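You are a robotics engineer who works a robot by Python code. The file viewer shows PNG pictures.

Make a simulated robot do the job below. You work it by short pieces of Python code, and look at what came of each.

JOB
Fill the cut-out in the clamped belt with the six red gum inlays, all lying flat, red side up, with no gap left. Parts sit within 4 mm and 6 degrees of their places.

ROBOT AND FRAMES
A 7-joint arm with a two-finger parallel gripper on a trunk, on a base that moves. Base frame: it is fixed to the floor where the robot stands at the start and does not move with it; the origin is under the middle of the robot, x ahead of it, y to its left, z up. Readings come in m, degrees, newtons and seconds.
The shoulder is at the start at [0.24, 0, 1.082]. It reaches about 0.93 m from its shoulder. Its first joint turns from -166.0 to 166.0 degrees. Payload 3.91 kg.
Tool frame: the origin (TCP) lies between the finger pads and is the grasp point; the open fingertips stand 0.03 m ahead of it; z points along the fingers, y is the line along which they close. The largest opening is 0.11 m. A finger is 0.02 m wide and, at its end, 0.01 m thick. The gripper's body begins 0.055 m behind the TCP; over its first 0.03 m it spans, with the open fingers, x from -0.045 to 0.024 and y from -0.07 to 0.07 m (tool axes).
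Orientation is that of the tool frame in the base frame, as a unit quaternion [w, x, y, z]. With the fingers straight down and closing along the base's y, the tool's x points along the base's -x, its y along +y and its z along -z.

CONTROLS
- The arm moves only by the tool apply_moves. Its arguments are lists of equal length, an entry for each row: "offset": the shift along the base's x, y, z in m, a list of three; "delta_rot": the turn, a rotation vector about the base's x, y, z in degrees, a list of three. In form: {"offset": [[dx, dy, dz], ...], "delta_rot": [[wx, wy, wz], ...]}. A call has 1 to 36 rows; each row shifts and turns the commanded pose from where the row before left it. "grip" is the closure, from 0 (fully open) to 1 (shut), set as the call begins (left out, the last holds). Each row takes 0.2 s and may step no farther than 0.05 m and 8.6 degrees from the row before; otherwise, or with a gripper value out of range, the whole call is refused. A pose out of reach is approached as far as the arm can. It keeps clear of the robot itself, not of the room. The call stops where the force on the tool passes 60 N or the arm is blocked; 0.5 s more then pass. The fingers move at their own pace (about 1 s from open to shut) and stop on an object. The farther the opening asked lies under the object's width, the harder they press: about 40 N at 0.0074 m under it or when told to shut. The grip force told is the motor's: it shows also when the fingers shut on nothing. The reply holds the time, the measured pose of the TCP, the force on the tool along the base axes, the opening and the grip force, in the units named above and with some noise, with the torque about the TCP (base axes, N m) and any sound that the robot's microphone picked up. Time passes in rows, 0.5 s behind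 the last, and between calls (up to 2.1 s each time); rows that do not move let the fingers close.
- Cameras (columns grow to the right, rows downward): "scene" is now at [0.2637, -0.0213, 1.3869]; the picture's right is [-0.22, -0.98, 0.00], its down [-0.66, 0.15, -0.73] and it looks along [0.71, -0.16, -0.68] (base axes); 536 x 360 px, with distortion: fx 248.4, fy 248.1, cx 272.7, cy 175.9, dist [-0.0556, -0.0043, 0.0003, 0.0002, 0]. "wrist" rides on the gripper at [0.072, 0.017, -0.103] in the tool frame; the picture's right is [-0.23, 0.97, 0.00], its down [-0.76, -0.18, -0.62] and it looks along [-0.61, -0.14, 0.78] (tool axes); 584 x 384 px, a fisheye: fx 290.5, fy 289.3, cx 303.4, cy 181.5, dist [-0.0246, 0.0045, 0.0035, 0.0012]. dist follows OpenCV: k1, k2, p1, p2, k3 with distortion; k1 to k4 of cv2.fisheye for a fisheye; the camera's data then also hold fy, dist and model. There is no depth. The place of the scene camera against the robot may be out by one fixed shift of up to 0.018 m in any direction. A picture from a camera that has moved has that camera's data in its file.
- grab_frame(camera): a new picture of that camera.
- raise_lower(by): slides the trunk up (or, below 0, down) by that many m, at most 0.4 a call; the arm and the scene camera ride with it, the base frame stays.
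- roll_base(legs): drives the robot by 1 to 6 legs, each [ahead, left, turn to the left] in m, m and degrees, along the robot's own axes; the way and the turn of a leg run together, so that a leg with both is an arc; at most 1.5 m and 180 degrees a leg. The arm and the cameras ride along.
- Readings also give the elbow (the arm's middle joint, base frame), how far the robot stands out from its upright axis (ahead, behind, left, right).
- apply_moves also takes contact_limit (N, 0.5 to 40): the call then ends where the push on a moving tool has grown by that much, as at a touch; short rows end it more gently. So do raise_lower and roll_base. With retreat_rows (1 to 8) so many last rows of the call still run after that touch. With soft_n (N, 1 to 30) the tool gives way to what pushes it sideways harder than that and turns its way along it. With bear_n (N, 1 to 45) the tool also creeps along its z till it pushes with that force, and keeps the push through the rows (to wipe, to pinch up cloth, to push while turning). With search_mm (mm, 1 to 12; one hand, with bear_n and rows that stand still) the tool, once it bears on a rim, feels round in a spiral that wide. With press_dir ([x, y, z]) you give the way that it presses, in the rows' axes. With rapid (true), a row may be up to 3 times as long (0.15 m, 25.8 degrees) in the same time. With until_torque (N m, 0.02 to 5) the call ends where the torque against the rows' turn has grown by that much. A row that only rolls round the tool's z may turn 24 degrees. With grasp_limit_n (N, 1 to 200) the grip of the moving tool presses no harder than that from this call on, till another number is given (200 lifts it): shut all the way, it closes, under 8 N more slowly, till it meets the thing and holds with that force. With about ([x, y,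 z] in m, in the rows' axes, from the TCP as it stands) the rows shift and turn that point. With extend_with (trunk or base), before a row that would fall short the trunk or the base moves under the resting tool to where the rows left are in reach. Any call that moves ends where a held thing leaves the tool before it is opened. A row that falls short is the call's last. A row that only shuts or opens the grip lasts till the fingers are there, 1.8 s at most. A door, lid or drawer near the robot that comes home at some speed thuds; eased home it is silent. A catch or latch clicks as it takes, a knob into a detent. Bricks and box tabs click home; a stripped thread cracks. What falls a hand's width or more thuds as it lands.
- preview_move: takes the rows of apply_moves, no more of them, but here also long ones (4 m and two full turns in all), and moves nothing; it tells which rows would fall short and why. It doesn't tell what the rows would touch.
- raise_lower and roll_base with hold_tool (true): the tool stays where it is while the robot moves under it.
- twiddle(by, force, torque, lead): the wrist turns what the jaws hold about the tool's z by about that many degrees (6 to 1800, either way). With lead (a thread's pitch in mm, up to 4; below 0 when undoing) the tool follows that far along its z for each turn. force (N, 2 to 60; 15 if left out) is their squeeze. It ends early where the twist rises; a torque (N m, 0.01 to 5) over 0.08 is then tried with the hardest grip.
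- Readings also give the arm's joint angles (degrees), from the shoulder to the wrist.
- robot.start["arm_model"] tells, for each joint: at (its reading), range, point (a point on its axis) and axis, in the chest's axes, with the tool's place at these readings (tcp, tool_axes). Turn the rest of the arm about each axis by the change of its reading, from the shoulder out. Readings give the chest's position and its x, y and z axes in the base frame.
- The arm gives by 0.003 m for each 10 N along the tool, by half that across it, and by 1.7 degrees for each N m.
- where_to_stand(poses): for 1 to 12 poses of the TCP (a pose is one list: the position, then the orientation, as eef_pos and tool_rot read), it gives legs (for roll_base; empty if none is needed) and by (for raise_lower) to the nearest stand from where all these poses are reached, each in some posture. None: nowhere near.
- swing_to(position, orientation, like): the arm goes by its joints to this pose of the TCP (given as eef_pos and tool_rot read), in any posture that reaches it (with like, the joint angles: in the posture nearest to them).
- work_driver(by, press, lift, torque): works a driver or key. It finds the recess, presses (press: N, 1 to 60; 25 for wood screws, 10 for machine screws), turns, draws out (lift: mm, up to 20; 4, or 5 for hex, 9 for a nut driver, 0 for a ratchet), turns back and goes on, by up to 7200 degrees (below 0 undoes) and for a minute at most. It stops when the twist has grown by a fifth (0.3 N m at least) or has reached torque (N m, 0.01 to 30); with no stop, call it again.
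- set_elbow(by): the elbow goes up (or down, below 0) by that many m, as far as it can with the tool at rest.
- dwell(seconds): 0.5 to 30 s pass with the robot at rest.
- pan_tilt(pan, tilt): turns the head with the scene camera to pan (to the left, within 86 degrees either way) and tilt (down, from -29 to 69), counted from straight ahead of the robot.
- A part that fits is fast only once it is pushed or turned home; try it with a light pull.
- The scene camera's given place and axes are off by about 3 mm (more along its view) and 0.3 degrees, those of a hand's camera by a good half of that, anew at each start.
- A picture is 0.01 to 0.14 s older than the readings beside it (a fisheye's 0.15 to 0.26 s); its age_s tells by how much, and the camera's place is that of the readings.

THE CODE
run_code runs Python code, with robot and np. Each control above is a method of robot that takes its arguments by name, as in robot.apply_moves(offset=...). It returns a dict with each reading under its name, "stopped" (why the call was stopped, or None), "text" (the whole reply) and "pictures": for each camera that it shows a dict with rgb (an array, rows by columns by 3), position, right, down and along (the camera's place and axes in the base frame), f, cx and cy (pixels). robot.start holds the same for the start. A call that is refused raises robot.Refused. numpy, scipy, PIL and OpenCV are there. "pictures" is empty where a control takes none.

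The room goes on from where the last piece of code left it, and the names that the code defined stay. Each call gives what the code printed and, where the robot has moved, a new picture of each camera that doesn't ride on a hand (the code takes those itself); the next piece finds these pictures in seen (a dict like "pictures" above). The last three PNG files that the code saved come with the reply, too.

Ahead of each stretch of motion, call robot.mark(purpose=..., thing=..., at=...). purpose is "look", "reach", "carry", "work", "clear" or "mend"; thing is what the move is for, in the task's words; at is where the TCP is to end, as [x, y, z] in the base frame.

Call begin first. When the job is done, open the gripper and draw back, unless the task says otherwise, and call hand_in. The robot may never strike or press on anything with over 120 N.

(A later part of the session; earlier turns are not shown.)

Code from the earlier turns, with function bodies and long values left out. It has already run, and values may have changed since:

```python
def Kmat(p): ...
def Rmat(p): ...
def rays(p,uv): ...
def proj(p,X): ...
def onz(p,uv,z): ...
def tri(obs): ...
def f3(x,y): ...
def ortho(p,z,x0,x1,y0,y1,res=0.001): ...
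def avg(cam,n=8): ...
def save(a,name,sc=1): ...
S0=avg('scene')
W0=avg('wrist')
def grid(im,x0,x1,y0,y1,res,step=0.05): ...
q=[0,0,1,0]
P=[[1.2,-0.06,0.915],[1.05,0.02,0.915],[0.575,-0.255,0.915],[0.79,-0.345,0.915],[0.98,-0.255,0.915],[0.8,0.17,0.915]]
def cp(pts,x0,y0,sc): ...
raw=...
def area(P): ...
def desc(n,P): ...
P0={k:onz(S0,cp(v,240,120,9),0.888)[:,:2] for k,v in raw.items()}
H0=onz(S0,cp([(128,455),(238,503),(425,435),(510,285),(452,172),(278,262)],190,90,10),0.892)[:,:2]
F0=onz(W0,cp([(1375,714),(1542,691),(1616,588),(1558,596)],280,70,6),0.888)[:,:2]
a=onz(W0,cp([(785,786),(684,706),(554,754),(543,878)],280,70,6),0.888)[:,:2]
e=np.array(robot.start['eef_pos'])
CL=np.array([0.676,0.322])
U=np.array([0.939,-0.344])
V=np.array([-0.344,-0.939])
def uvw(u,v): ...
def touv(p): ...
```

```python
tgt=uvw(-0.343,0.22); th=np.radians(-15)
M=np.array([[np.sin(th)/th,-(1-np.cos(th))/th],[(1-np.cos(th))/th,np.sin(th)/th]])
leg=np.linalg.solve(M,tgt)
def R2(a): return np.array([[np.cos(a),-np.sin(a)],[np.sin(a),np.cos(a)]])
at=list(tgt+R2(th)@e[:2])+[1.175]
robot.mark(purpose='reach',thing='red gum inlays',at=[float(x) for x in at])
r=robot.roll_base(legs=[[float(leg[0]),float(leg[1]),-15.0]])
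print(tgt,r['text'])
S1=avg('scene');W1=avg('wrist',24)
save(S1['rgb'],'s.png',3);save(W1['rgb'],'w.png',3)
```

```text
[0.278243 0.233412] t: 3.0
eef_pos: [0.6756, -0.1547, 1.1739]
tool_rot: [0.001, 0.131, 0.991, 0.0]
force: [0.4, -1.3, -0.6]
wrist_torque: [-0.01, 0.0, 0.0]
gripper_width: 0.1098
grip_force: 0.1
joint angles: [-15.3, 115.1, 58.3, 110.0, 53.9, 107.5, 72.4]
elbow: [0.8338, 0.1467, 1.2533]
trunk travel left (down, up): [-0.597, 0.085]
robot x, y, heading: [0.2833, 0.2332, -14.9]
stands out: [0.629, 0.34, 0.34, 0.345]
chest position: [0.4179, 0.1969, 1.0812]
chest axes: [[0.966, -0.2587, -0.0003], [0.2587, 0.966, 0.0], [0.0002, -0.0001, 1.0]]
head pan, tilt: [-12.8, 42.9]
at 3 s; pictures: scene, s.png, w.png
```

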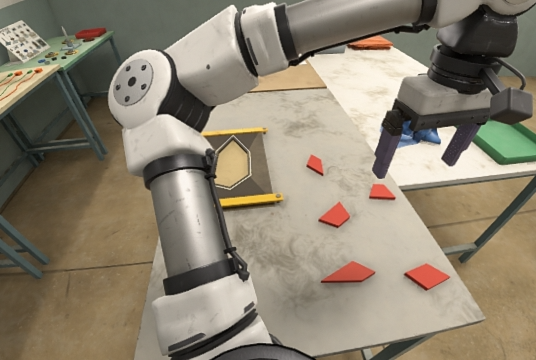

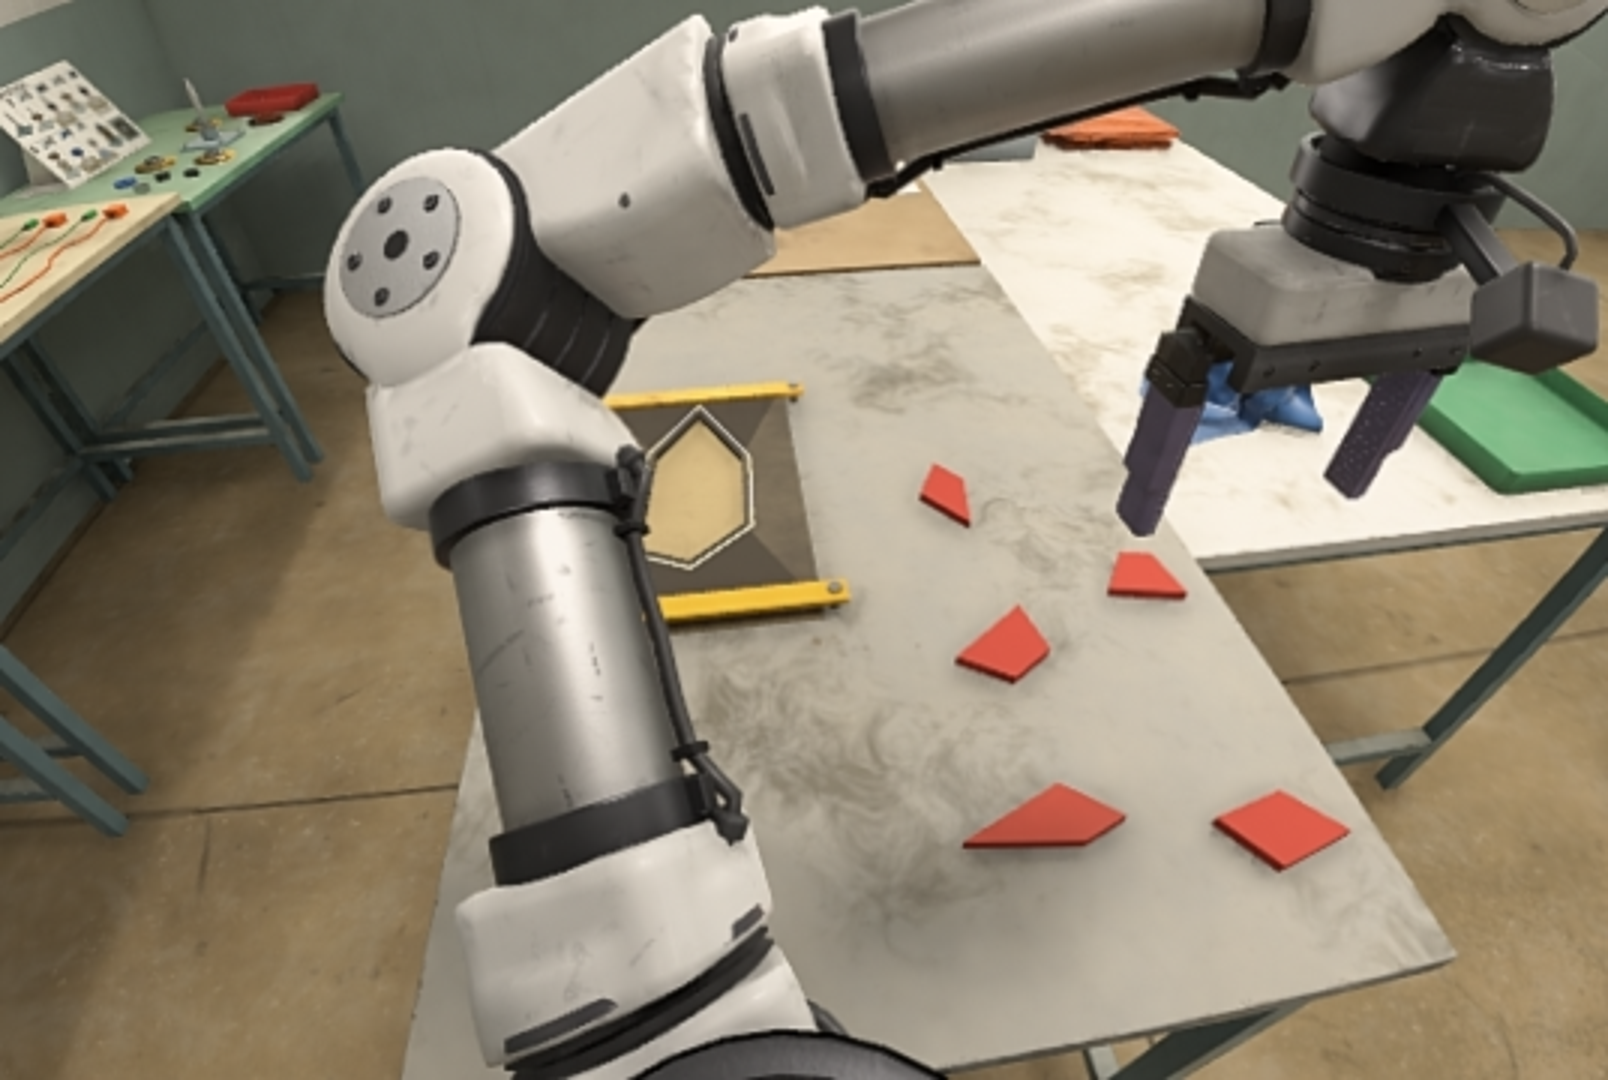

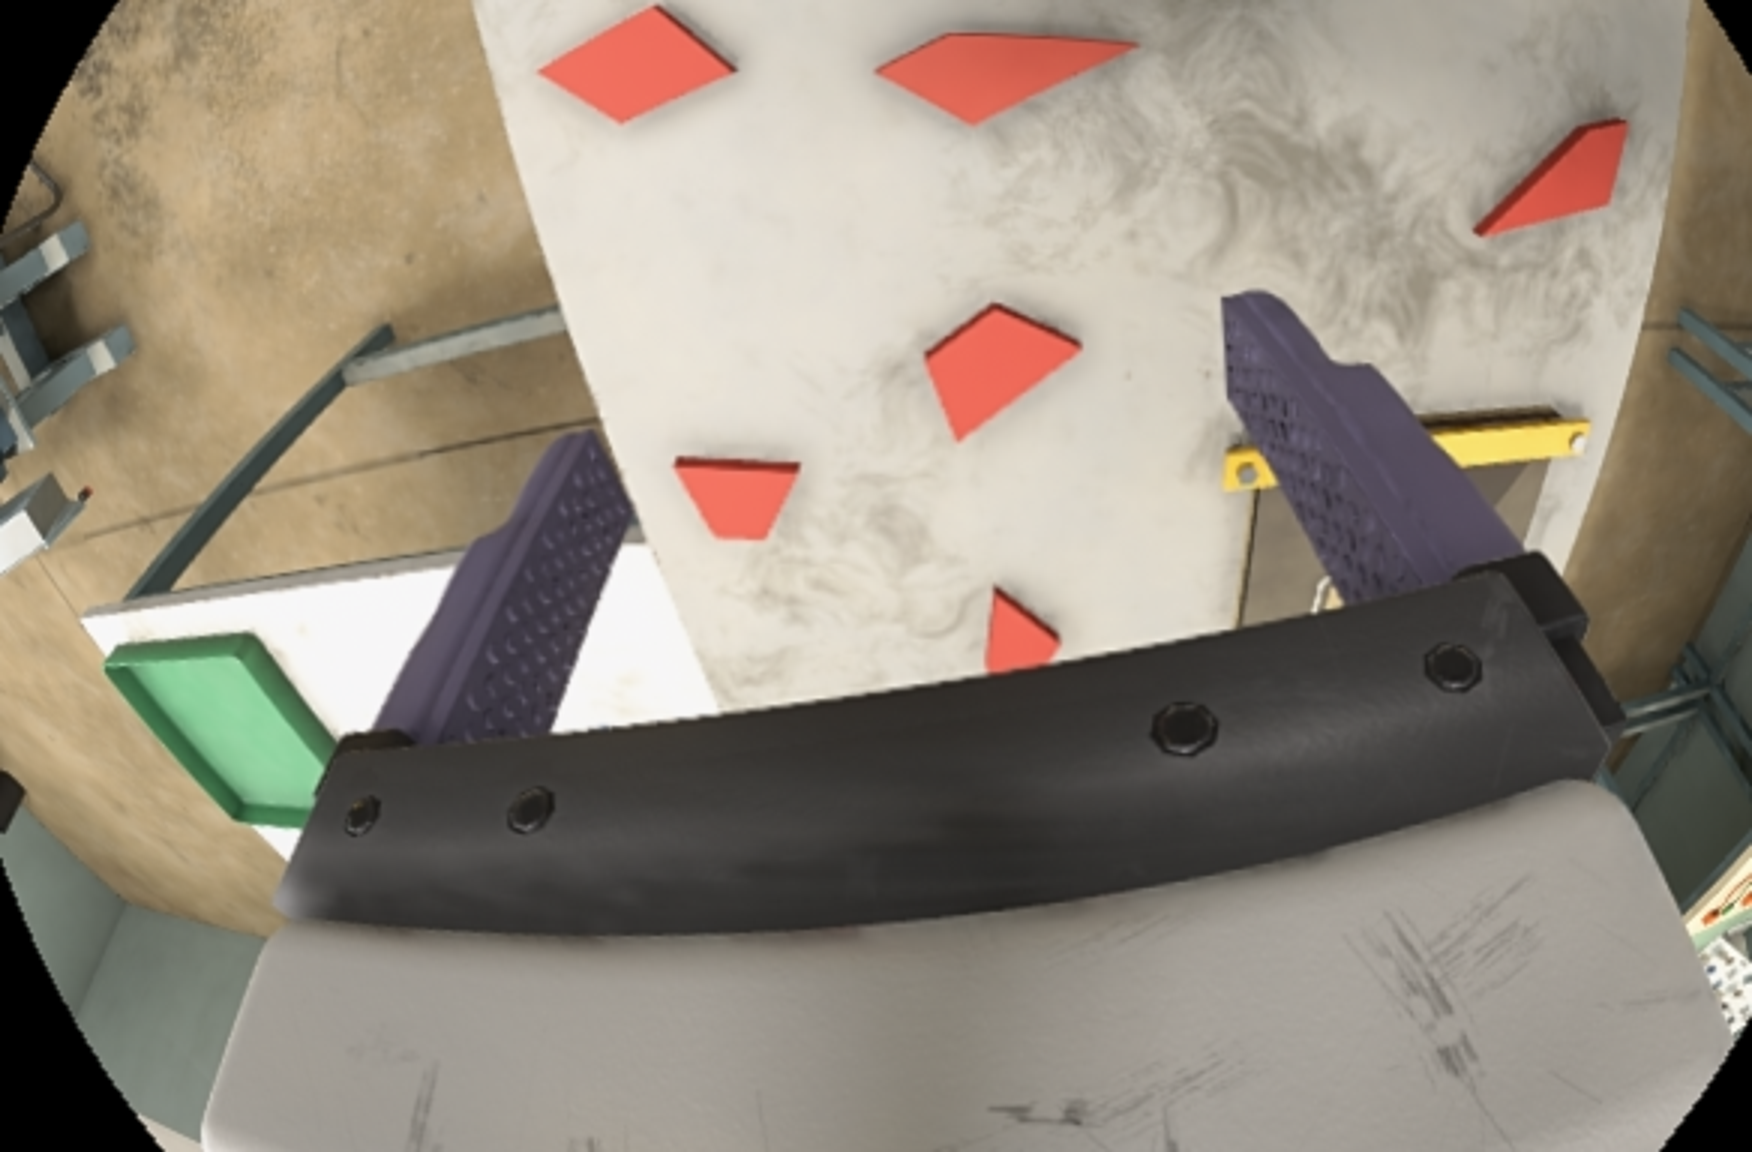

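```python
from scipy.spatial.transform import Rotation as Rot
from scipy.optimize import least_squares
from scipy.ndimage import map_coordinates
views={'S0':S0,'W0':W0,'S1':S1,'W1':W1}
vis={'S0':'ABCDE','W0':'ABCDF','S1':'ABCDE','W1':'ABCDEF'}
cal={'fisheye':np.zeros(6),'radial':np.zeros(6)}
def cor(p,c=None):
    c=cal[p['model']] if c is None else c
    R=Rmat(p); q_=dict(p); q_['position']=p['position']+R@c[:3]; R=R@Rot.from_rotvec(c[3:6]).as_matrix()
    q_['right'],q_['down'],q_['along']=R.T; return q_
def samp(img,uv):
    sh=uv.shape[:-1]; uv=uv.reshape(-1,2)
    return np.stack([map_coordinates(img[...,c],[uv[:,1],uv[:,0]],order=1,mode='nearest') for c in range(3)],-1).reshape(*sh,3)
def profiles(p,a,b,z,half,t0=.12,t1=.88,step=1.0,nmax=60):
    a3=np.r_[a,z];b3=np.r_[b,z]; n=np.array([b[1]-a[1],a[0]-b[0],0.]);n/=np.linalg.norm(n)
    Lp=np.linalg.norm(np.diff(proj(p,[a3,b3]),axis=0)); N=int(np.clip(Lp*(t1-t0)/step,4,nmax))
    X=a3+np.linspace(t0,t1,N)[:,None]*(b3-a3); uv=proj(p,X); d=proj(p,X+(b3-a3)*.001)-uv; d/=np.linalg.norm(d,axis=1)[:,None]
    nn=np.c_[d[:,1],-d[:,0]]; sg=np.sign(((proj(p,X+n*.0005)-uv)*nn).sum(1)); nn*=sg[:,None]
    ss=np.arange(-half,half+.01,.25); G=uv[:,None]+ss[None,:,None]*nn[:,None]
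    h,w_=p['rgb'].shape[:2]; ok=(G[...,0].min(1)>=0)&(G[...,0].max(1)<=w_-1)&(G[...,1].min(1)>=0)&(G[...,1].max(1)<=h-1)
    return uv[ok],nn[ok],ss,samp(p['rgb'],G[ok]),X[ok]
def cross(ss,y,lev,near=0):
    k=np.where((y[:-1]<lev)&(y[1:]>=lev))[0]
    if len(k)==0: return None
    k=k[np.argmin(abs(ss[k]-near))]; return ss[k]+(lev-y[k])/(y[k+1]-y[k])*(ss[1]-ss[0])
def sil_edges(p,P,zt,th,half=3.5):
    out=[]
    for i in range(len(P)):
        a,b=P[i],P[(i+1)%len(P)]; n=np.array([b[1]-a[1],a[0]-b[0]])
        low=(p['position'][:2]-a)@n>0
        uv,nn,ss,pr,X=profiles(p,a,b,zt-th*low,half); pts=[]
        for j in range(len(uv)):
            ci=pr[j,:3].mean(0);co=pr[j,-3:].mean(0)
            if not(ci[0]>1.6*ci[1] and ci[0]>40 and co[1]>0.75*co[0] and co[1]>110 and co[2]<co[1]+8): continue
            y=pr[j,:,1]-ci[1]/ci[0]*pr[j,:,0]; s_=cross(ss,y,y[-3:].mean()/2)
            if s_ is not None: pts.append(uv[j]+s_*nn[j])
        if len(pts)>=4: out.append((i,int(low),np.array(pts)))
        if low:
            uv,nn,ss,pr,X=profiles(p,a,b,zt,half); pts=[]
            if len(uv)==0: continue
            wd=((proj(p,X-[0,0,th])-uv)*nn).sum(1)
            for j in range(len(uv)):
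                if wd[j]<2.3: continue
                ci=pr[j,:3].mean(0); k=np.argmin(pr[j,:,0]); cm=pr[j,k]
                if not(ci[0]>1.6*ci[1] and ci[0]>120 and cm[0]>1.4*cm[1] and cm[0]<ci[0]-35): continue
                s_=cross(ss,-pr[j,:,0],-(ci[0]+cm[0])/2)
                if s_ is not None: pts.append(uv[j]+s_*nn[j])
            if len(pts)>=4: out.append((i,0,np.array(pts)))
    return out
def camrays(p,uv): return rays(p,uv)@Rmat(p)
def line_res(pos,R,dc,a3,b3,f):
    n=np.cross(a3-pos,b3-pos); n/=np.linalg.norm(n); return (dc@R.T)@n*f
PP={k:v.copy() for k,v in P0.items()}
PP['F']=onz(W1,[f3(1479,238),f3(1609,204),f3(1628,123),f3(1586,129)],0.888)[:,:2]
ZT=0.888;TH=0.007
init={('W1','A'):[(735,71),(655,6),(538,71),(622,125)],('W1','B'):[(1141,45),(948,34),(875,72),(974,126)],('W1','C'):[(1083,350),(995,307),(926,357),(958,443)],('W1','D'):[(801,469),(675,463),(716,538),(767,541)],
('S1','A'):[(1214,821),(1285,866),(1351,829),(1279,790)],('S1','B'):[(962,845),(1086,843),(1127,816),(1059,783)],('S1','C'):[(955,658),(1015,678),(1051,646),(1018,604)],('S1','D'):[(1108,590),(1188,593),(1151,553),(1119,551)],('S1','E'):[(920,492),(971,522),(964,478),(934,463)]}
for k in 'ABCDE':
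    for i in range(4):
        o=[(S0,cp(raw[k],240,120,9)[i])]+[(views[v],f3(*init[(v,k)][i])) for v in('S1','W1') if (v,k) in init]
        X,rs=tri(o); print(k,i,X.round(4),rs); PP[k][i]=X[:2]
```

```text
A 0 [ 0.6125 -0.2174  0.876 ] [array([-1.6,  0. ]), array([-0.1,  0.2]), array([-3.1,  1. ])]
A 1 [ 0.5639 -0.2321  0.877 ] [array([-1.3, -0.6]), array([-0.9,  1. ]), array([-3.7,  0.9])]
A 2 [ 0.5564 -0.2986  0.8759] [array([-1.7, -0.3]), array([-0.6,  1.3]), array([-3.8,  1.9])]
A 3 [ 0.6046 -0.2792  0.875 ] [array([-1.8, -0.1]), array([-0.4,  0.9]), array([-3.8,  1.7])]
B 0 [ 0.686  -0.0474  0.8754] [array([-0.9, -0.5]), array([-0. ,  0.3]), array([-2.1,  0.1])]
B 1 [ 0.6453 -0.1256  0.8753] [array([-1.6, -0.2]), array([0.2, 0.3]), array([-2.7,  0.8])]
B 2 [ 0.6455 -0.1635  0.8761] [array([-1.5, -0.5]), array([-0.1,  0.8]), array([-3.4,  0.9])]
B 3 [ 0.6886 -0.1353  0.8798] [array([-1.1, -0.5]), array([-0.2,  0.6]), array([-2.8,  0.4])]
C 0 [ 0.8208 -0.1367  0.8757] [array([-0.9, -0.4]), array([0.1, 0.7]), array([-1.7,  0.7])]
C 1 [ 0.779  -0.1684  0.8764] [array([-1.5, -0.3]), array([0.4, 0.9]), array([-2.5,  1.6])]
C 2 [ 0.7864 -0.2117  0.8817] [array([-1.5, -0.6]), array([0.3, 1.6]), array([-2.7,  2.2])]
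C 3 [ 0.8416 -0.2209  0.8778] [array([-1.3, -0.3]), array([0.2, 0.9]), array([-2.4,  1.5])]
D 0 [ 0.816  -0.3056  0.8775] [array([-1.2, -0.1]), array([-0.,  1.]), array([-2.4,  1.8])]
D 1 [ 0.7774 -0.3685  0.8779] [array([-1.6,  0.1]), array([-0.2,  1.1]), array([-3.1,  2.3])]
D 2 [ 0.832  -0.3765  0.8798] [array([-1.3,  0.2]), array([-0.1,  0.7]), array([-2.3,  1.8])]
D 3 [ 0.8492 -0.3511  0.8784] [array([-1.2, -0. ]), array([-0.1,  0.9]), array([-2.3,  1.7])]
E 0 [ 1.0241 -0.2349  0.8702] [array([ 0.2, -0.4]), array([-0.2,  0.4])]
E 1 [ 0.9596 -0.2554  0.872 ] [array([-0.,  0.]), array([ 0. , -0.1])]
E 2 [ 1.0222 -0.2918  0.8704] [array([ 0.1, -0.2]), array([-0.1,  0.2])]
E 3 [ 1.0567 -0.2755  0.8748] [array([-0.1,  0.1]), array([ 0.1, -0.1])]
at 3 s; pictures: none, as the robot has not moved
```

```python
names='ABCDEF'
cobs=[('S0',k,cp(raw[k],240,120,9)) for k in raw]+[(v,k,np.array([f3(*x) for x in pts])) for (v,k),pts in init.items()]
cobs+=[('W0','A',cp([(478,261),(391,97),(126,121),(245,274)],280,70,6)),('W0','C',cp([(785,786),(684,706),(554,754),(543,878)],280,70,6)),('W0','F',cp([(1375,714),(1542,691),(1616,588),(1558,596)],280,70,6)),('W1','F',np.array([f3(1479,238),f3(1609,204),f3(1628,123),f3(1586,129)]))]
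sig={'fisheye':np.r_[[.002]*2,.003,[np.radians(.2)]*3],'radial':np.r_[[.01]*3,[np.radians(.3)]*3]}
def un(x):
    return {'fisheye':x[:6],'radial':x[6:12]},x[12],x[13],{k:x[14+8*i:22+8*i].reshape(4,2) for i,k in enumerate(names)}
def fc(x):
    c,zt,th,P=un(x); r=[c[m]/sig[m] for m in c]+[[(th-.007)/.003]]
    for v,k,uv in cobs:
        p=views[v]; r.append((proj(cor(p,c[p['model']]),np.c_[P[k],[zt]*4])-uv).ravel()/.5)
    return np.concatenate(r)
x=np.r_[np.zeros(12),.88,.007,np.concatenate([PP[k].ravel() for k in names])]
o=least_squares(fc,x,x_scale=.001); cal,ZT,TH,PP=un(o.x); print(cal,ZT,np.std(o.fun)*.5)
for it in range(2):
    E=[(v,k,i,low,camrays(views[v],pts)) for v in views for k in vis[v] for i,low,pts in sil_edges(cor(views[v]),PP[k],ZT,TH)]
    def fe(x,det=False):
        c,zt,th,P=un(x); r=[c[m]/sig[m] for m in c]; cv={}
        for j,v in enumerate(views):
            d=x[62+6*j:68+6*j]; r.append(d/np.r_[[.0003]*3,[.0005]*3]); p=cor(views[v],c[views[v]['model']]+d); cv[v]=(p['position'],Rmat(p))
        for v,k,i,low,dc in E:
            z=zt-th*low; e_=line_res(*cv[v],dc,np.r_[P[k][i],z],np.r_[P[k][(i+1)%4],z],views[v]['f'])
            if det: print(v,k,i,low,len(dc),'%.2f %.2f'%(e_.mean(),e_.std()),end=' | ')
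            r.append(e_/(.4 if v[0]=='W' else .7))
        return np.concatenate(r)
    x=np.r_[o.x[:62],np.zeros(6*len(views))]
    o=least_squares(fe,x,x_scale=.001,loss='soft_l1'); cal,ZT,TH,PP=un(o.x); print(cal,ZT,TH,np.std(o.fun))
fe(o.x,True);print()
for k in names:
    desc(k,PP[k])
```

```text
{'fisheye': array([-0.00145301, -0.00032965, -0.00117731,  0.00134544, -0.00338921,
        0.00092521]), 'radial': array([-5.00610196e-03,  7.38821803e-03, -7.47977141e-04, -1.69380839e-03,
       -9.99385444e-05,  4.78203146e-03])} 0.8605312277218938 0.34379843778414443
{'fisheye': array([-0.00174546, -0.00028482, -0.00084267, -0.00061193, -0.00086811,
        0.00235116]), 'radial': array([-7.00291748e-03,  6.80670213e-03, -2.24158052e-03,  5.47065154e-05,
        1.83810679e-03,  4.36001440e-03])} 0.8631570363273484 0.010804686610429656 0.19469162371249665
{'fisheye': array([-0.00173007, -0.00027191, -0.00085357, -0.00118036, -0.00097822,
        0.00212151]), 'radial': array([-0.00709549,  0.007211  , -0.00205195,  0.00092746,  0.00213398,
        0.0039223 ])} 0.8634996875159375 0.01080212555387926 0.2059549401358582
S0 A 0 1 15 0.02 0.09 | S0 A 1 1 19 -0.01 0.04 | S0 A 1 0 19 -0.03 0.10 | S0 A 2 0 16 -0.08 0.08 | S0 A 3 0 17 0.06 0.06 | S0 B 0 1 25 0.02 0.06 | S0 B 0 0 21 -0.12 0.08 | S0 B 1 1 11 0.07 0.06 | S0 B 1 0 9 -0.07 0.06 | S0 B 2 0 13 -0.03 0.13 | S0 B 3 0 25 -0.14 0.16 | S0 C 0 1 11 -0.05 0.04 | S0 C 1 1 10 0.10 0.06 | S0 C 1 0 11 0.02 0.04 | S0 C 2 0 8 0.01 0.07 | S0 C 3 0 19 0.02 0.06 | S0 D 0 1 17 0.01 0.09 | S0 D 0 0 18 -0.02 0.08 | S0 D 1 0 9 -0.07 0.18 | S0 D 2 0 7 0.06 0.07 | S0 D 3 0 9 0.03 0.16 | S0 E 0 1 10 0.04 0.05 | S0 E 1 1 7 -0.05 0.09 | S0 E 2 0 5 0.04 0.05 | S0 E 3 0 8 0.06 0.05 | W0 A 0 1 23 -0.01 0.06 | W0 A 1 1 33 0.03 0.07 | W0 A 1 0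 34 -0.06 0.10 | W0 A 2 0 24 0.03 0.04 | W0 A 3 0 29 -0.06 0.06 | W0 B 1 1 11 -0.10 0.07 | W0 B 1 0 11 0.01 0.08 | W0 B 2 0 19 -0.02 0.07 | W0 C 0 1 15 0.03 0.06 | W0 C 1 1 18 0.01 0.06 | W0 C 1 0 18 0.07 0.05 | W0 C 2 1 14 0.01 0.10 | W0 C 3 0 27 0.01 0.19 | W0 D 0 1 27 -0.05 0.09 | W0 D 0 0 27 0.04 0.08 | W0 D 1 0 15 -0.02 0.08 | W0 D 3 0 11 0.03 0.10 | W0 F 0 0 14 0.09 0.10 | W0 F 1 0 16 0.12 0.07 | W0 F 2 1 7 -0.01 0.08 | W0 F 2 0 5 0.07 0.05 | W0 F 3 1 25 0.08 0.07 | W0 F 3 0 23 0.04 0.04 | S1 A 0 1 21 0.05 0.08 | S1 A 0 0 21 -0.07 0.03 | S1 A 1 1 19 0.09 0.03 | S1 A 2 0 20 -0.03 0.05 | S1 A 3 0 17 -0.01 0.03 | S1 B 0 1 14 -0.02 0.04 | S1 B 1 1 12 0.03 0.04 | S1 B 2 0 19 -0.00 0.06 | S1 B 3 0 28 0.02 0.10 | S1 C 0 1 16 -0.07 0.05 | S1 C 0 0 16 -0.13 0.06 | S1 C 1 1 11 0.06 0.08 | S1 C 2 0 13 -0.01 0.06 | S1 C 3 0 20 -0.01 0.06 | S1 D 0 1 19 0.09 0.05 | S1 D 0 0 19 -0.04 0.06 | S1 D 1 0 13 0.00 0.10 | S1 D 2 0 7 0.05 0.06 | S1 D 3 1 9 0.11 0.10 | S1 E 0 1 14 0.05 0.06 | S1 E 0 0 13 -0.02 0.07 | S1 E 1 0 11 -0.05 0.17 | S1 E 2 0 8 -0.03 0.03 | S1 E 3 0 8 -0.04 0.05 | W1 A 0 1 26 0.01 0.05 | W1 A 1 0 34 0.03 0.06 | W1 A 2 0 25 -0.01 0.03 | W1 A 3 0 31 0.04 0.06 | W1 B 0 1 48 0.01 0.09 | W1 B 1 1 21 0.03 0.07 | W1 B 2 0 28 0.02 0.03 | W1 B 3 0 48 0.01 0.09 | W1 C 0 1 24 0.02 0.14 | W1 C 1 1 21 0.00 0.10 | W1 C 1 0 22 -0.06 0.10 | W1 C 2 0 22 -0.01 0.06 | W1 C 3 0 40 -0.01 0.07 | W1 D 0 1 31 -0.06 0.11 | W1 D 0 0 32 0.06 0.11 | W1 D 1 0 21 0.02 0.07 | W1 D 2 0 12 -0.01 0.05 | W1 D 3 0 19 -0.02 0.04 | W1 E 0 1 20 0.08 0.10 | W1 E 0 0 20 -0.09 0.08 | W1 E 1 1 19 0.01 0.09 | W1 F 0 0 33 -0.02 0.06 | W1 F 1 0 21 -0.05 0.07 | W1 F 2 1 5 -0.04 0.08 | W1 F 3 1 38 -0.04 0.06 | W1 F 3 0 38 -0.00 0.07 | 
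A c [ 0.5829 -0.2572] area 3075 L [52.9 68.  53.5 62.1] dir [-164.1  -96.6   22.8   81.3] ang [ 65.3 112.6  60.5 121.6]
B c [ 0.6679 -0.1152] area 2996 L [90.7 39.9 53.3 92.2] dir [-118.1  -89.8   31.4   91.9] ang [ 29.9 151.7  58.8 119.5]
C c [ 0.8127 -0.1845] area 3427 L [53.4 47.8 54.7 90. ] dir [-142.5  -77.9   -8.4  104. ] ang [ 66.5 115.4 110.6  67.5]
D c [ 0.8241 -0.356 ] area 2764 L [75.4 57.1 31.2 55.7] dir [-122.7   -9.1   59.   124.7] ang [ 67.4  66.4 111.9 114.3]
E c [ 1.0178 -0.2602] area 2850 L [67.  71.2 41.5 57.4] dir [-162.3  -29.7   17.4  131. ] ang [113.3  47.5 132.9  66.4]
F c [0.8398 0.1928] area 3602 L [105.5  55.8  36.1 104.2] dir [ 83.4 150.7 -95.7 -67.4] ang [ 29.2 112.7  66.4 151.7]
at 3 s; pictures: none, as the robot has not moved
```

```python
save(S1['rgb'][120:215,195:290],'c.png',11)
Bx=(0.93,1.37,-0.22,0.15)
save(np.hstack([grid(ortho(cor(p),0.864,*Bx,res=.0005),*Bx,0.0005) for p in (S0,S1)]),'o.png')
save(W1['rgb'][125:215,400:540],'w.png',10)
```

```text
at 3 s; pictures: c.png, o.png, w.png
```

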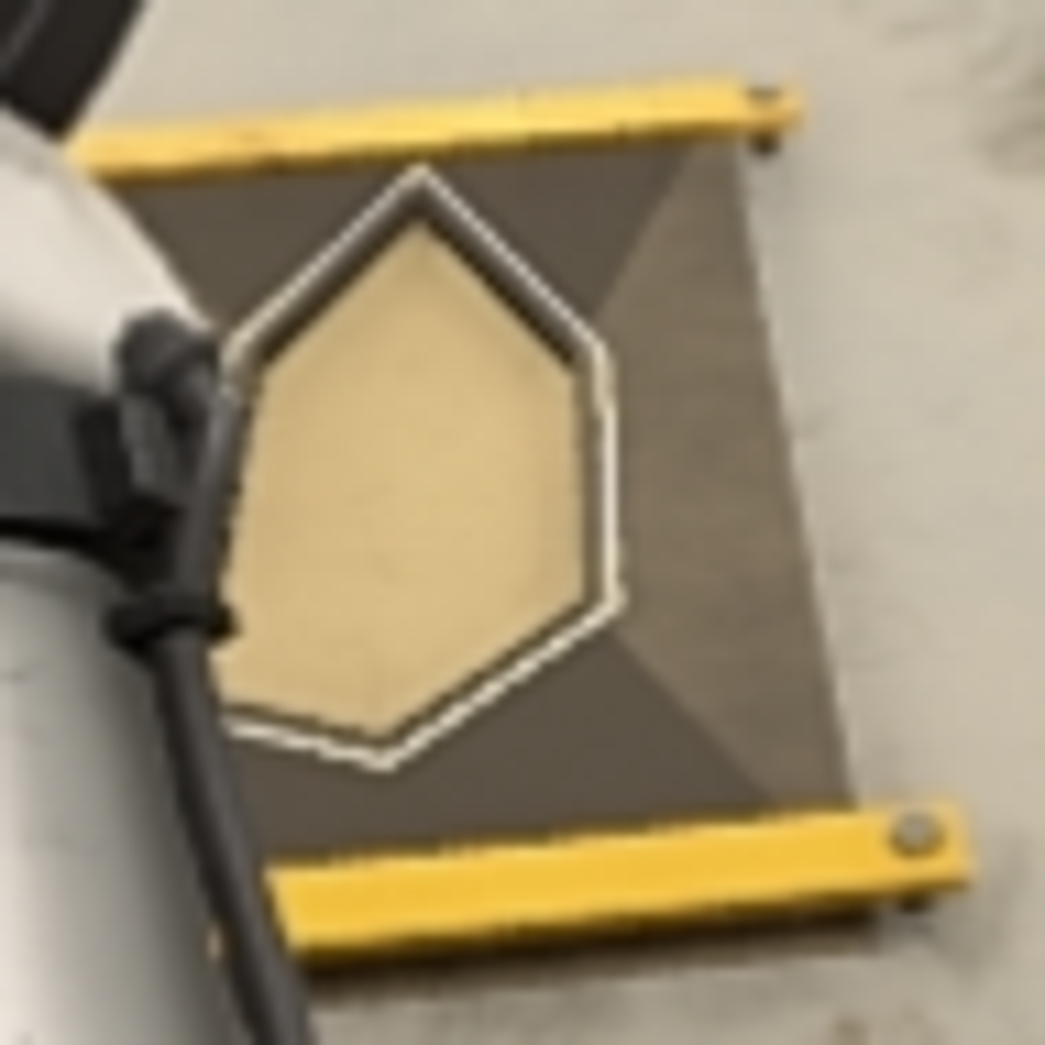

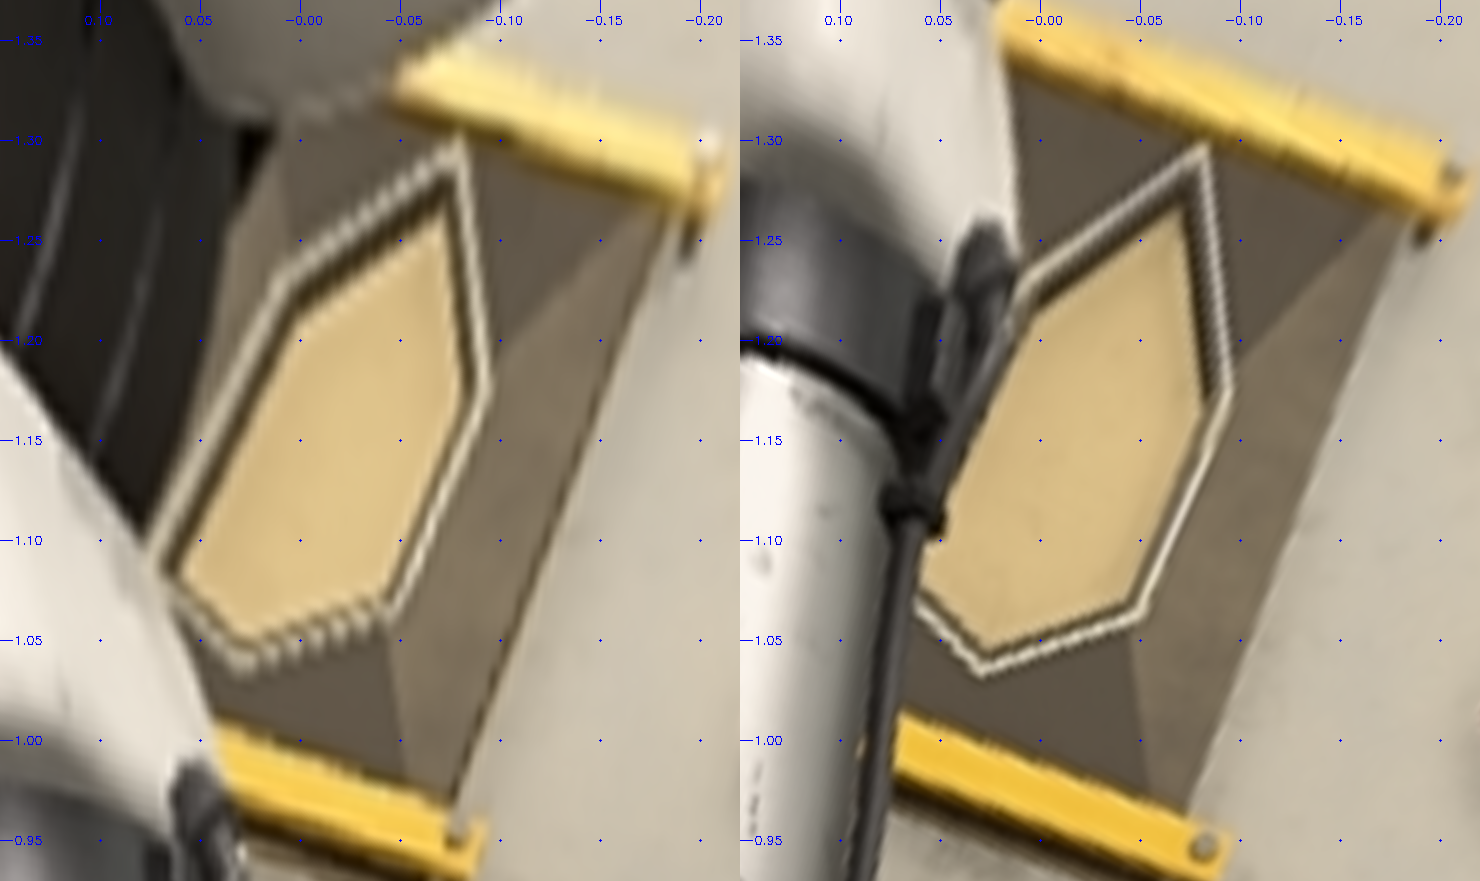

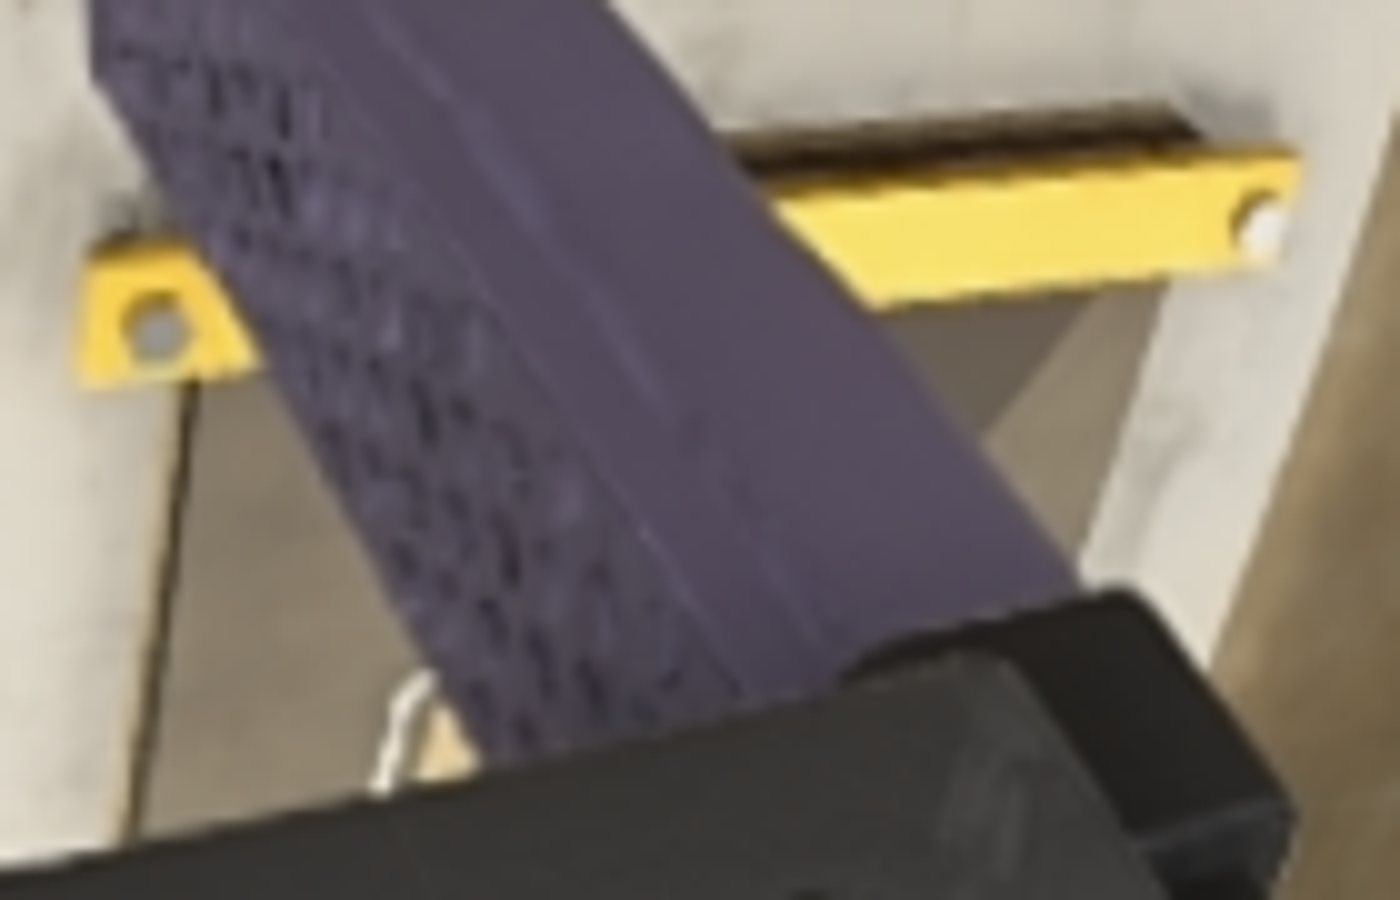

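```python
def offs(P,d):
    d=np.broadcast_to(d,(len(P),)); e=np.roll(P,-1,0)-P; n=np.c_[e[:,1],-e[:,0]]; n/=np.linalg.norm(n,axis=1)[:,None]; c=(n*P).sum(1)+d
    return np.array([np.linalg.solve(n[[i-1,i]],c[[i-1,i]]) for i in range(len(P))])
H=np.array([[1.085,0.066],[1.045,0.026],[1.072,-0.043],[1.175,-0.087],[1.285,-0.077],[1.222,0.003]])
ZB=0.862;DP=0.007;CO=0.006
def chalk_edges(p,Hc,z,half=2.5):
    out=[]
    for i in range(6):
        uv,nn,ss,pr,X=profiles(p,Hc[i],Hc[(i+1)%6],z,half,.08,.92); pts=[]
        for j in range(len(uv)):
            y=pr[j,:,2]; k=np.argmax(y); c=pr[j,k]
            if k<3 or k>len(ss)-4: continue
            base=max(y[:k].min(),y[k:].min())
            if y[k]-base<45 or base>135 or c[2]<0.78*c[0] or c[2]>c[0]+5: continue
            l=(y[k]+base)/2; a=cross(ss[:k+1],y[:k+1],l,ss[k]); b=cross(ss[k:],-y[k:],-l,ss[k])
            if a is None or b is None: continue
            pts.append(uv[j]+(a+b)/2*nn[j])
        if len(pts)>=5: out.append((i,np.array(pts)))
    return out
def floor_edges(p,H,zb,dp,half=2.0):
    out=[]
    for i in range(6):
        a,b=H[i],H[(i+1)%6]; n=np.array([b[1]-a[1],a[0]-b[0]]); low=(p['position'][:2]-a)@n<0
        uv,nn,ss,pr,X=profiles(p,a,b,zb-dp*low,half,.08,.92); pts=[]
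        for j in range(len(uv)):
            ci=pr[j,:2].mean(0); y=pr[j,:,0]; k=np.argmin(y); cm=pr[j,k]
            if not(ci[0]>150 and 0.78<ci[1]/ci[0]<0.96 and ci[2]<0.8*ci[0] and cm[0]<ci[0]-50 and cm[2]<cm[0] and cm[1]>0.7*cm[0]): continue
            s_=cross(ss,-y,-(ci[0]+cm[0])/2)
            if s_ is not None: pts.append(uv[j]+s_*nn[j])
        if len(pts)>=5: out.append((i,int(low),np.array(pts)))
    return out
for it in range(3):
    ob=[]
    for v in ('S0','S1'):
        p=cor(views[v])
        ob+=[(v,p,'c',i,0,camrays(p,pts)) for i,pts in chalk_edges(p,offs(H,CO),ZB)]+[(v,p,'f',i,low,camrays(p,pts)) for i,low,pts in floor_edges(p,H,ZB,DP)]
    def fh(x,det=False):
        h=x[:12].reshape(6,2);zb,dp,co=x[12:15];hc=offs(h,co);r=[]
        for v,p,t,i,low,dc in ob:
            Q=hc if t=='c' else h; z=zb-dp*low
            r.append(line_res(p['position'],Rmat(p),dc,np.r_[Q[i],z],np.r_[Q[(i+1)%6],z],p['f']))
            if det: print(v,t,i,low,len(dc),'%.2f %.2f'%(np.median(r[-1]),r[-1].std()),end=' | ')
        return np.concatenate(r)/.2
    oh=least_squares(fh,np.r_[H.ravel(),ZB,DP,CO],x_scale=.001,loss='cauchy'); H=oh.x[:12].reshape(6,2);ZB,DP,CO=oh.x[12:15]
fh(oh.x,True);print();print(H,ZB,DP,CO);desc('H',H)
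# layout
walls=[('B',0,4),('B',1,5),('A',3,5),('C',1,5),('C',2,0),('E',1,1),('E',2,2),('D',2,2),('F',2,2),('F',3,3)]
joins=[('B',2,'A',2),('A',0,'C',0),('E',3,'D',1),('D',3,'F',1),('B',3,'F',0),('A',1,'D',0),('E',0,'C',3),('A',1,'F',0),('D',0,'C',3)]
def sd(a,b,X): e=b-a; n=np.array([e[1],-e[0]])/np.linalg.norm(e); return (X-a)@n
def placed(P,t): return (P-P.mean(0))@R2(t[2]).T+t[:2]
def layout(PP,H,T0):
    def f(x):
        Q={k:placed(PP[k],x[3*i:3*i+3]) for i,k in enumerate(names)}; r=[]
        for k,i,j in walls: r.append(-sd(H[j],H[(j+1)%6],Q[k][[i,(i+1)%4]])-x[18])
        for k,i,m,j in joins: r.append(sd(Q[m][j],Q[m][(j+1)%4],Q[k][[i,(i+1)%4]])-x[19])
        return np.concatenate(r)*1000
    o=least_squares(f,np.r_[np.concatenate([T0[k] for k in names]),.001,.001],x_scale=.001)
    print('gaps wall/join mm',o.x[18:]*1000,'rms',o.fun.std().round(2),'max',abs(o.fun).max().round(2))
    return {k:o.x[3*i:3*i+3] for i,k in enumerate(names)}
T={'A':[1.16,0,73],'B':[1.22,-.02,-116],'C':[1.09,.03,-128],'D':[1.14,-.04,-81],'E':[1.08,-.02,-41],'F':[1.19,-.06,73]}
T={k:np.array([v[0],v[1],np.radians(v[2])]) for k,v in T.items()}
T=layout(PP,H,T)
cen={'A':1,'B':3,'C':3,'D':0,'E':0,'F':0}
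def grasp(P,k):
    i=cen[k]; a,b,c,d=[P[(i+j)%4] for j in range(4)]
    t=(b-a)/np.linalg.norm(b-a)+(c-d)/np.linalg.norm(c-d); t/=np.linalg.norm(t); n=np.array([-t[1],t[0]])
    lo=max(a@t,d@t);hi=min(b@t,c@t);m=(lo+hi)/2
    p1=a+(b-a)*(m-a@t)/((b-a)@t);p2=d+(c-d)*(m-d@t)/((c-d)@t)
    return (p1+p2)/2,np.degrees(np.arctan2(t[1],t[0])),np.linalg.norm(p1-p2),hi-lo
SH=np.array([0.5145,0.171])
for k in names:
    g=grasp(placed(PP[k],T[k]),k); print(k,grasp(PP[k],k),g[:2],np.linalg.norm(g[0]-SH))
print(onz(cor(S0),[f3(295,712),f3(1127,816)],ZT-TH),tri([(cor(S0),f3(945,990)),(cor(W0),f3(945,45))]),onz(cor(S0),f3(955,1045),0))
```

```text
S0 c 2 0 13 -0.02 0.07 | S0 c 3 0 12 -0.00 0.08 | S0 c 4 0 17 0.03 0.07 | S0 c 5 0 22 -0.01 0.05 | S0 f 0 0 7 -0.26 0.10 | S0 f 1 0 15 -0.08 0.35 | S0 f 2 0 13 -0.04 0.14 | S0 f 3 1 10 -0.03 0.20 | S0 f 4 1 15 0.01 0.04 | S0 f 5 1 20 -0.08 0.06 | S1 c 0 0 12 0.07 0.09 | S1 c 1 0 21 0.01 0.07 | S1 c 2 0 19 0.01 0.18 | S1 c 3 0 19 0.02 0.03 | S1 c 4 0 19 -0.03 0.03 | S1 f 0 0 14 0.04 0.23 | S1 f 1 0 18 0.01 0.07 | S1 f 2 0 18 0.04 0.16 | S1 f 3 1 16 0.01 0.08 | S1 f 4 1 16 0.03 0.03 | S1 f 5 1 24 0.08 0.29 | 
[[ 1.08089967  0.06622186]
 [ 1.04172982  0.02739705]
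 [ 1.06594113 -0.04108938]
 [ 1.16869171 -0.08294093]
 [ 1.2728065  -0.07195172]
 [ 1.21742398  0.00189196]] 0.8680729064594721 0.00845275287380922 0.009139608877429567
H c [ 1.1412 -0.0167] area 19144 L [ 55.2  72.6 110.9 104.7  92.3 150.9] dir [-135.3  -70.5  -22.2    6.   126.9  154.8] ang [110.  115.3 131.6 151.8  59.2 152.1]
gaps wall/join mm [0.32719886 0.49193016] rms 0.19 max 0.51
A (array([ 0.58289106, -0.25571994]), np.float64(-97.67701691873123), np.float64(0.04731268345115941), np.float64(0.040863780968022206)) (array([1.15307026, 0.00563407]), np.float64(-24.207546340597105)) 0.6596346441450606
B (array([ 0.66853043, -0.12822444]), np.float64(91.04822234759894), np.float64(0.045421147070850564), np.float64(0.01298567095652206)) (array([ 1.20273886, -0.01673315]), np.float64(-24.211134426318154)) 0.7133838092274853
C (array([ 0.8128195 , -0.18500041]), np.float64(103.07766042956479), np.float64(0.049761179746795406), np.float64(0.04780267358623097)) (array([1.092479  , 0.03287819]), np.float64(-24.13267998657954)) 0.5942536134660823
D (array([ 0.82408563, -0.35604875]), np.float64(-121.83801444938682), np.float64(0.051875913485408175), np.float64(0.031173852308075803)) (array([ 1.12943209, -0.03870559]), np.float64(157.6039776225245)) 0.6497060165693549
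E (array([ 1.02388847, -0.25825818]), np.float64(-162.45266187260515), np.float64(0.05254841349153356), np.float64(0.018674573369300562)) (array([ 1.08520425, -0.02003414]), np.float64(156.95834419842723)) 0.6018283648055709
F (array([0.84185222, 0.20999564]), np.float64(83.86829586496692), np.float64(0.050954441690867505), np.float64(0.014133718340011203)) (array([ 1.17122312, -0.05622815]), np.float64(157.15544366597487)) 0.6949229352491985
[[ 0.69357878  0.34537649  0.85269756]
 [ 0.45555574 -0.29406059  0.85269756]] (array([ 0.50553003, -0.2431948 ,  0.26465445]), [array([0.4, 0.4]), array([0.4, 0.5])]) [[ 0.48597182 -0.28500247  0.        ]]
at 3 s; pictures: none, as the robot has not moved
```

```python
am=robot.start['arm_model']
Rt0=np.array(am['tool_axes']).T; u_,_,vt_=np.linalg.svd(Rt0); Rt0=u_@vt_
RM=Rt0.T@Rmat(W0); TM=np.array([0.0721,0.0167,-0.1033])
def toolpose(p):
    R=Rmat(p)@RM.T; return p['position']-R@TM,R
RD=np.diag([-1.,1,-1])
def Ryaw(psi): return Rot.from_euler('z',psi,degrees=True).as_matrix()@RD
def yawof(R): return Rot.from_matrix(R@RD).as_euler('zyx',degrees=True)
print(toolpose(W0)[0],toolpose(W1)[0],yawof(toolpose(W1)[1]))
def quat(R): x,y,z,w_=Rot.from_matrix(R).as_quat(); return [w_,x,y,z]
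p0,Rc=toolpose(W1)
def prev(wps,p0,psi0):
    off=[];dr=[]
    for p,psi in wps:
        off.append((np.array(p)-p0).tolist());dr.append([0,0,float(psi-psi0)]);p0=np.array(p);psi0=psi
    return robot.preview_move(offset=off,delta_rot=dr)
r=prev([([0.6685,-0.128,0.89],-89),([0.6685,-0.128,0.95],-89),([0.9,-0.07,0.95],35),([1.2027,-0.0167,0.93],155.8),([1.2027,-0.0167,0.895],155.8)],p0,-15);print(r)
r=prev([([0.6685,-0.128,0.89],91),([0.6685,-0.128,0.95],91),([1.2027,-0.0167,0.93],-24.2),([1.2027,-0.0167,0.895],-24.2)],p0,-15);print(r)
for d in (0,0.005,0.01,0.02,0.04):
    print(d,robot.where_to_stand(poses=[[1.2027+d,-0.0167,0.895]+quat(Ryaw(155.8))])['text'])
```

```text
[ 0.47825896 -0.27518457  1.17518507] [ 0.67613697 -0.15612736  1.17532652] [-1.51203363e+01  5.98610057e-03 -5.46004184e-02]
{'stopped': None, 'text': 'every row is in reach', 'every row is in reach': '', 'pictures': {}}
{'stopped': None, 'text': 'every row is in reach', 'every row is in reach': '', 'pictures': {}}
0 legs: [[0.6, 0.525, 0.0]]
by: 0.0
0.005 legs: [[0.6, 0.525, 0.0]]
by: 0.0
0.01 legs: [[0.6, 0.525, 0.0]]
by: 0.0
0.02 legs: [[0.6, 0.525, 0.0]]
by: 0.0
0.04 legs: [[0.6, 0.525, 0.0]]
by: 0.0
at 3 s; pictures: scene
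```

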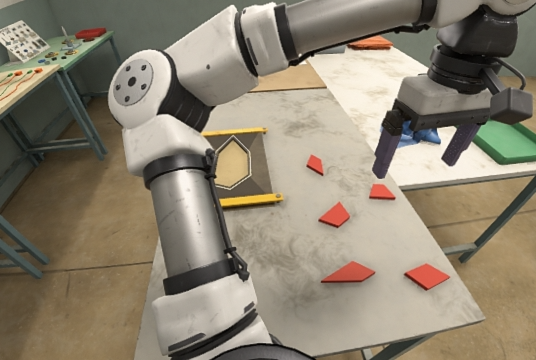

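```python
for d in (0.004,0.008,0.012):
    print(d,prev([([0.6685,-0.128,0.89],-89),([0.6685,-0.128,0.95],-89),([0.9,-0.07,0.95],35),([1.2027+d,-0.0167,0.92],155.8),([1.2027+d,-0.0167,0.895],155.8)],p0,-15)['text'])
def now():
    return toolpose(robot.grab_frame(camera='wrist')['pictures']['wrist'])
def bez(C,t):
    C=[np.array(c,float) for c in C]
    while len(C)>1: C=[a*(1-t)+b*t for a,b in zip(C[:-1],C[1:])]
    return C[0]
def plan(p1,psi1,via=(),turn=None,vmax=0.04,wmax=8.3,rot_span=(0,1),start=None):
    p0,R0=now() if start is None else start
    y=yawof(R0); d=(psi1-y[0]+180)%360-180
    if turn is not None and d*turn<0: d+=360*turn
    t=np.linspace(0,1,801); X=bez([p0,*via,p1],t[:,None])
    s_=np.r_[0,np.cumsum(np.linalg.norm(np.diff(X,axis=0),axis=1))]; fr=np.clip((s_/max(s_[-1],1e-9)-rot_span[0])/(rot_span[1]-rot_span[0]),0,1); A=fr*d
    c=np.r_[0,np.cumsum(np.maximum(np.diff(s_)/vmax,abs(np.diff(A))/wmax))]
    n=1
    while True:
        wv=np.minimum(1,np.minimum(np.arange(1,n+1),np.arange(n,0,-1))/2.6)
        if wv.sum()>=c[-1]: break
        n+=1
    cc=np.r_[0,np.cumsum(wv)]/wv.sum()*c[-1]
    Xs=np.stack([np.interp(cc,c,X[:,i]) for i in range(3)],1); As=np.interp(cc,c,A)
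    return np.diff(Xs,axis=0).tolist(),[[0,0,float(a)] for a in np.diff(As)]
def go(p1,psi1,via=(),turn=None,vmax=0.04,wmax=8.3,rot_span=(0,1),**kw):
    off,dr=plan(p1,psi1,via,turn,vmax,wmax,rot_span)
    pv=robot.preview_move(offset=off,delta_rot=dr)['text']
    if 'every row' not in pv: raise RuntimeError(pv)
    r=robot.apply_moves(offset=off,delta_rot=dr,**kw); rep(r,p1,psi1); return r
def rep(r,p1=None,psi1=None):
    p,R=now()
    print('t',r['t'],'stopped',r['stopped'],'pose',p.round(4),yawof(R).round(2),'err mm',None if p1 is None else ((p-p1)*1000).round(1),'F',r['force'],'T',r['wrist_torque'],'w',r['gripper_width'],'gf',r['grip_force'],'j',r['joint angles'],'elbow',r['elbow'],'chest',r['chest position'])
    ex=[l for l in r['text'].split('\n') if l.split(':')[0] not in robot.start]
    if ex: print(ex)
def gv(wd): return float(1-wd/0.11)
def mark(pu,th,at): robot.mark(purpose=pu,thing=th,at=[float(x) for x in at])
g,a,wd,_=grasp(PP['B'],'B')
mark('reach','red gum inlay',[*g,0.889])
r=go(np.r_[g,0.955],a-180,via=[np.r_[g,1.03]],grip=gv(0.066))
W2=avg('wrist',24);S2=avg('scene');save(W2['rgb'],'w.png',3)
```

```text
0.004 every row is in reach
0.008 every row is in reach
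0.012 every row is in reach
t 5.7 stopped None pose [ 0.6661 -0.1284  0.9541] [-8.897e+01  9.000e-02 -3.000e-02] err mm [-2.4 -0.2 -0.9] F [-0.5, 0.0, -0.2] T [0.01, -0.02, 0.0] w 0.0666 gf 0.1 j [-19.2, 93.2, 77.4, 134.2, 78.8, 96.8, 137.9] elbow [0.876, 0.1664, 1.111] chest [0.418, 0.1971, 1.0811]
["joints allow a turn about the tool's z of: [30.0, -320.0]"]
at 6 s; pictures: scene, w.png
```

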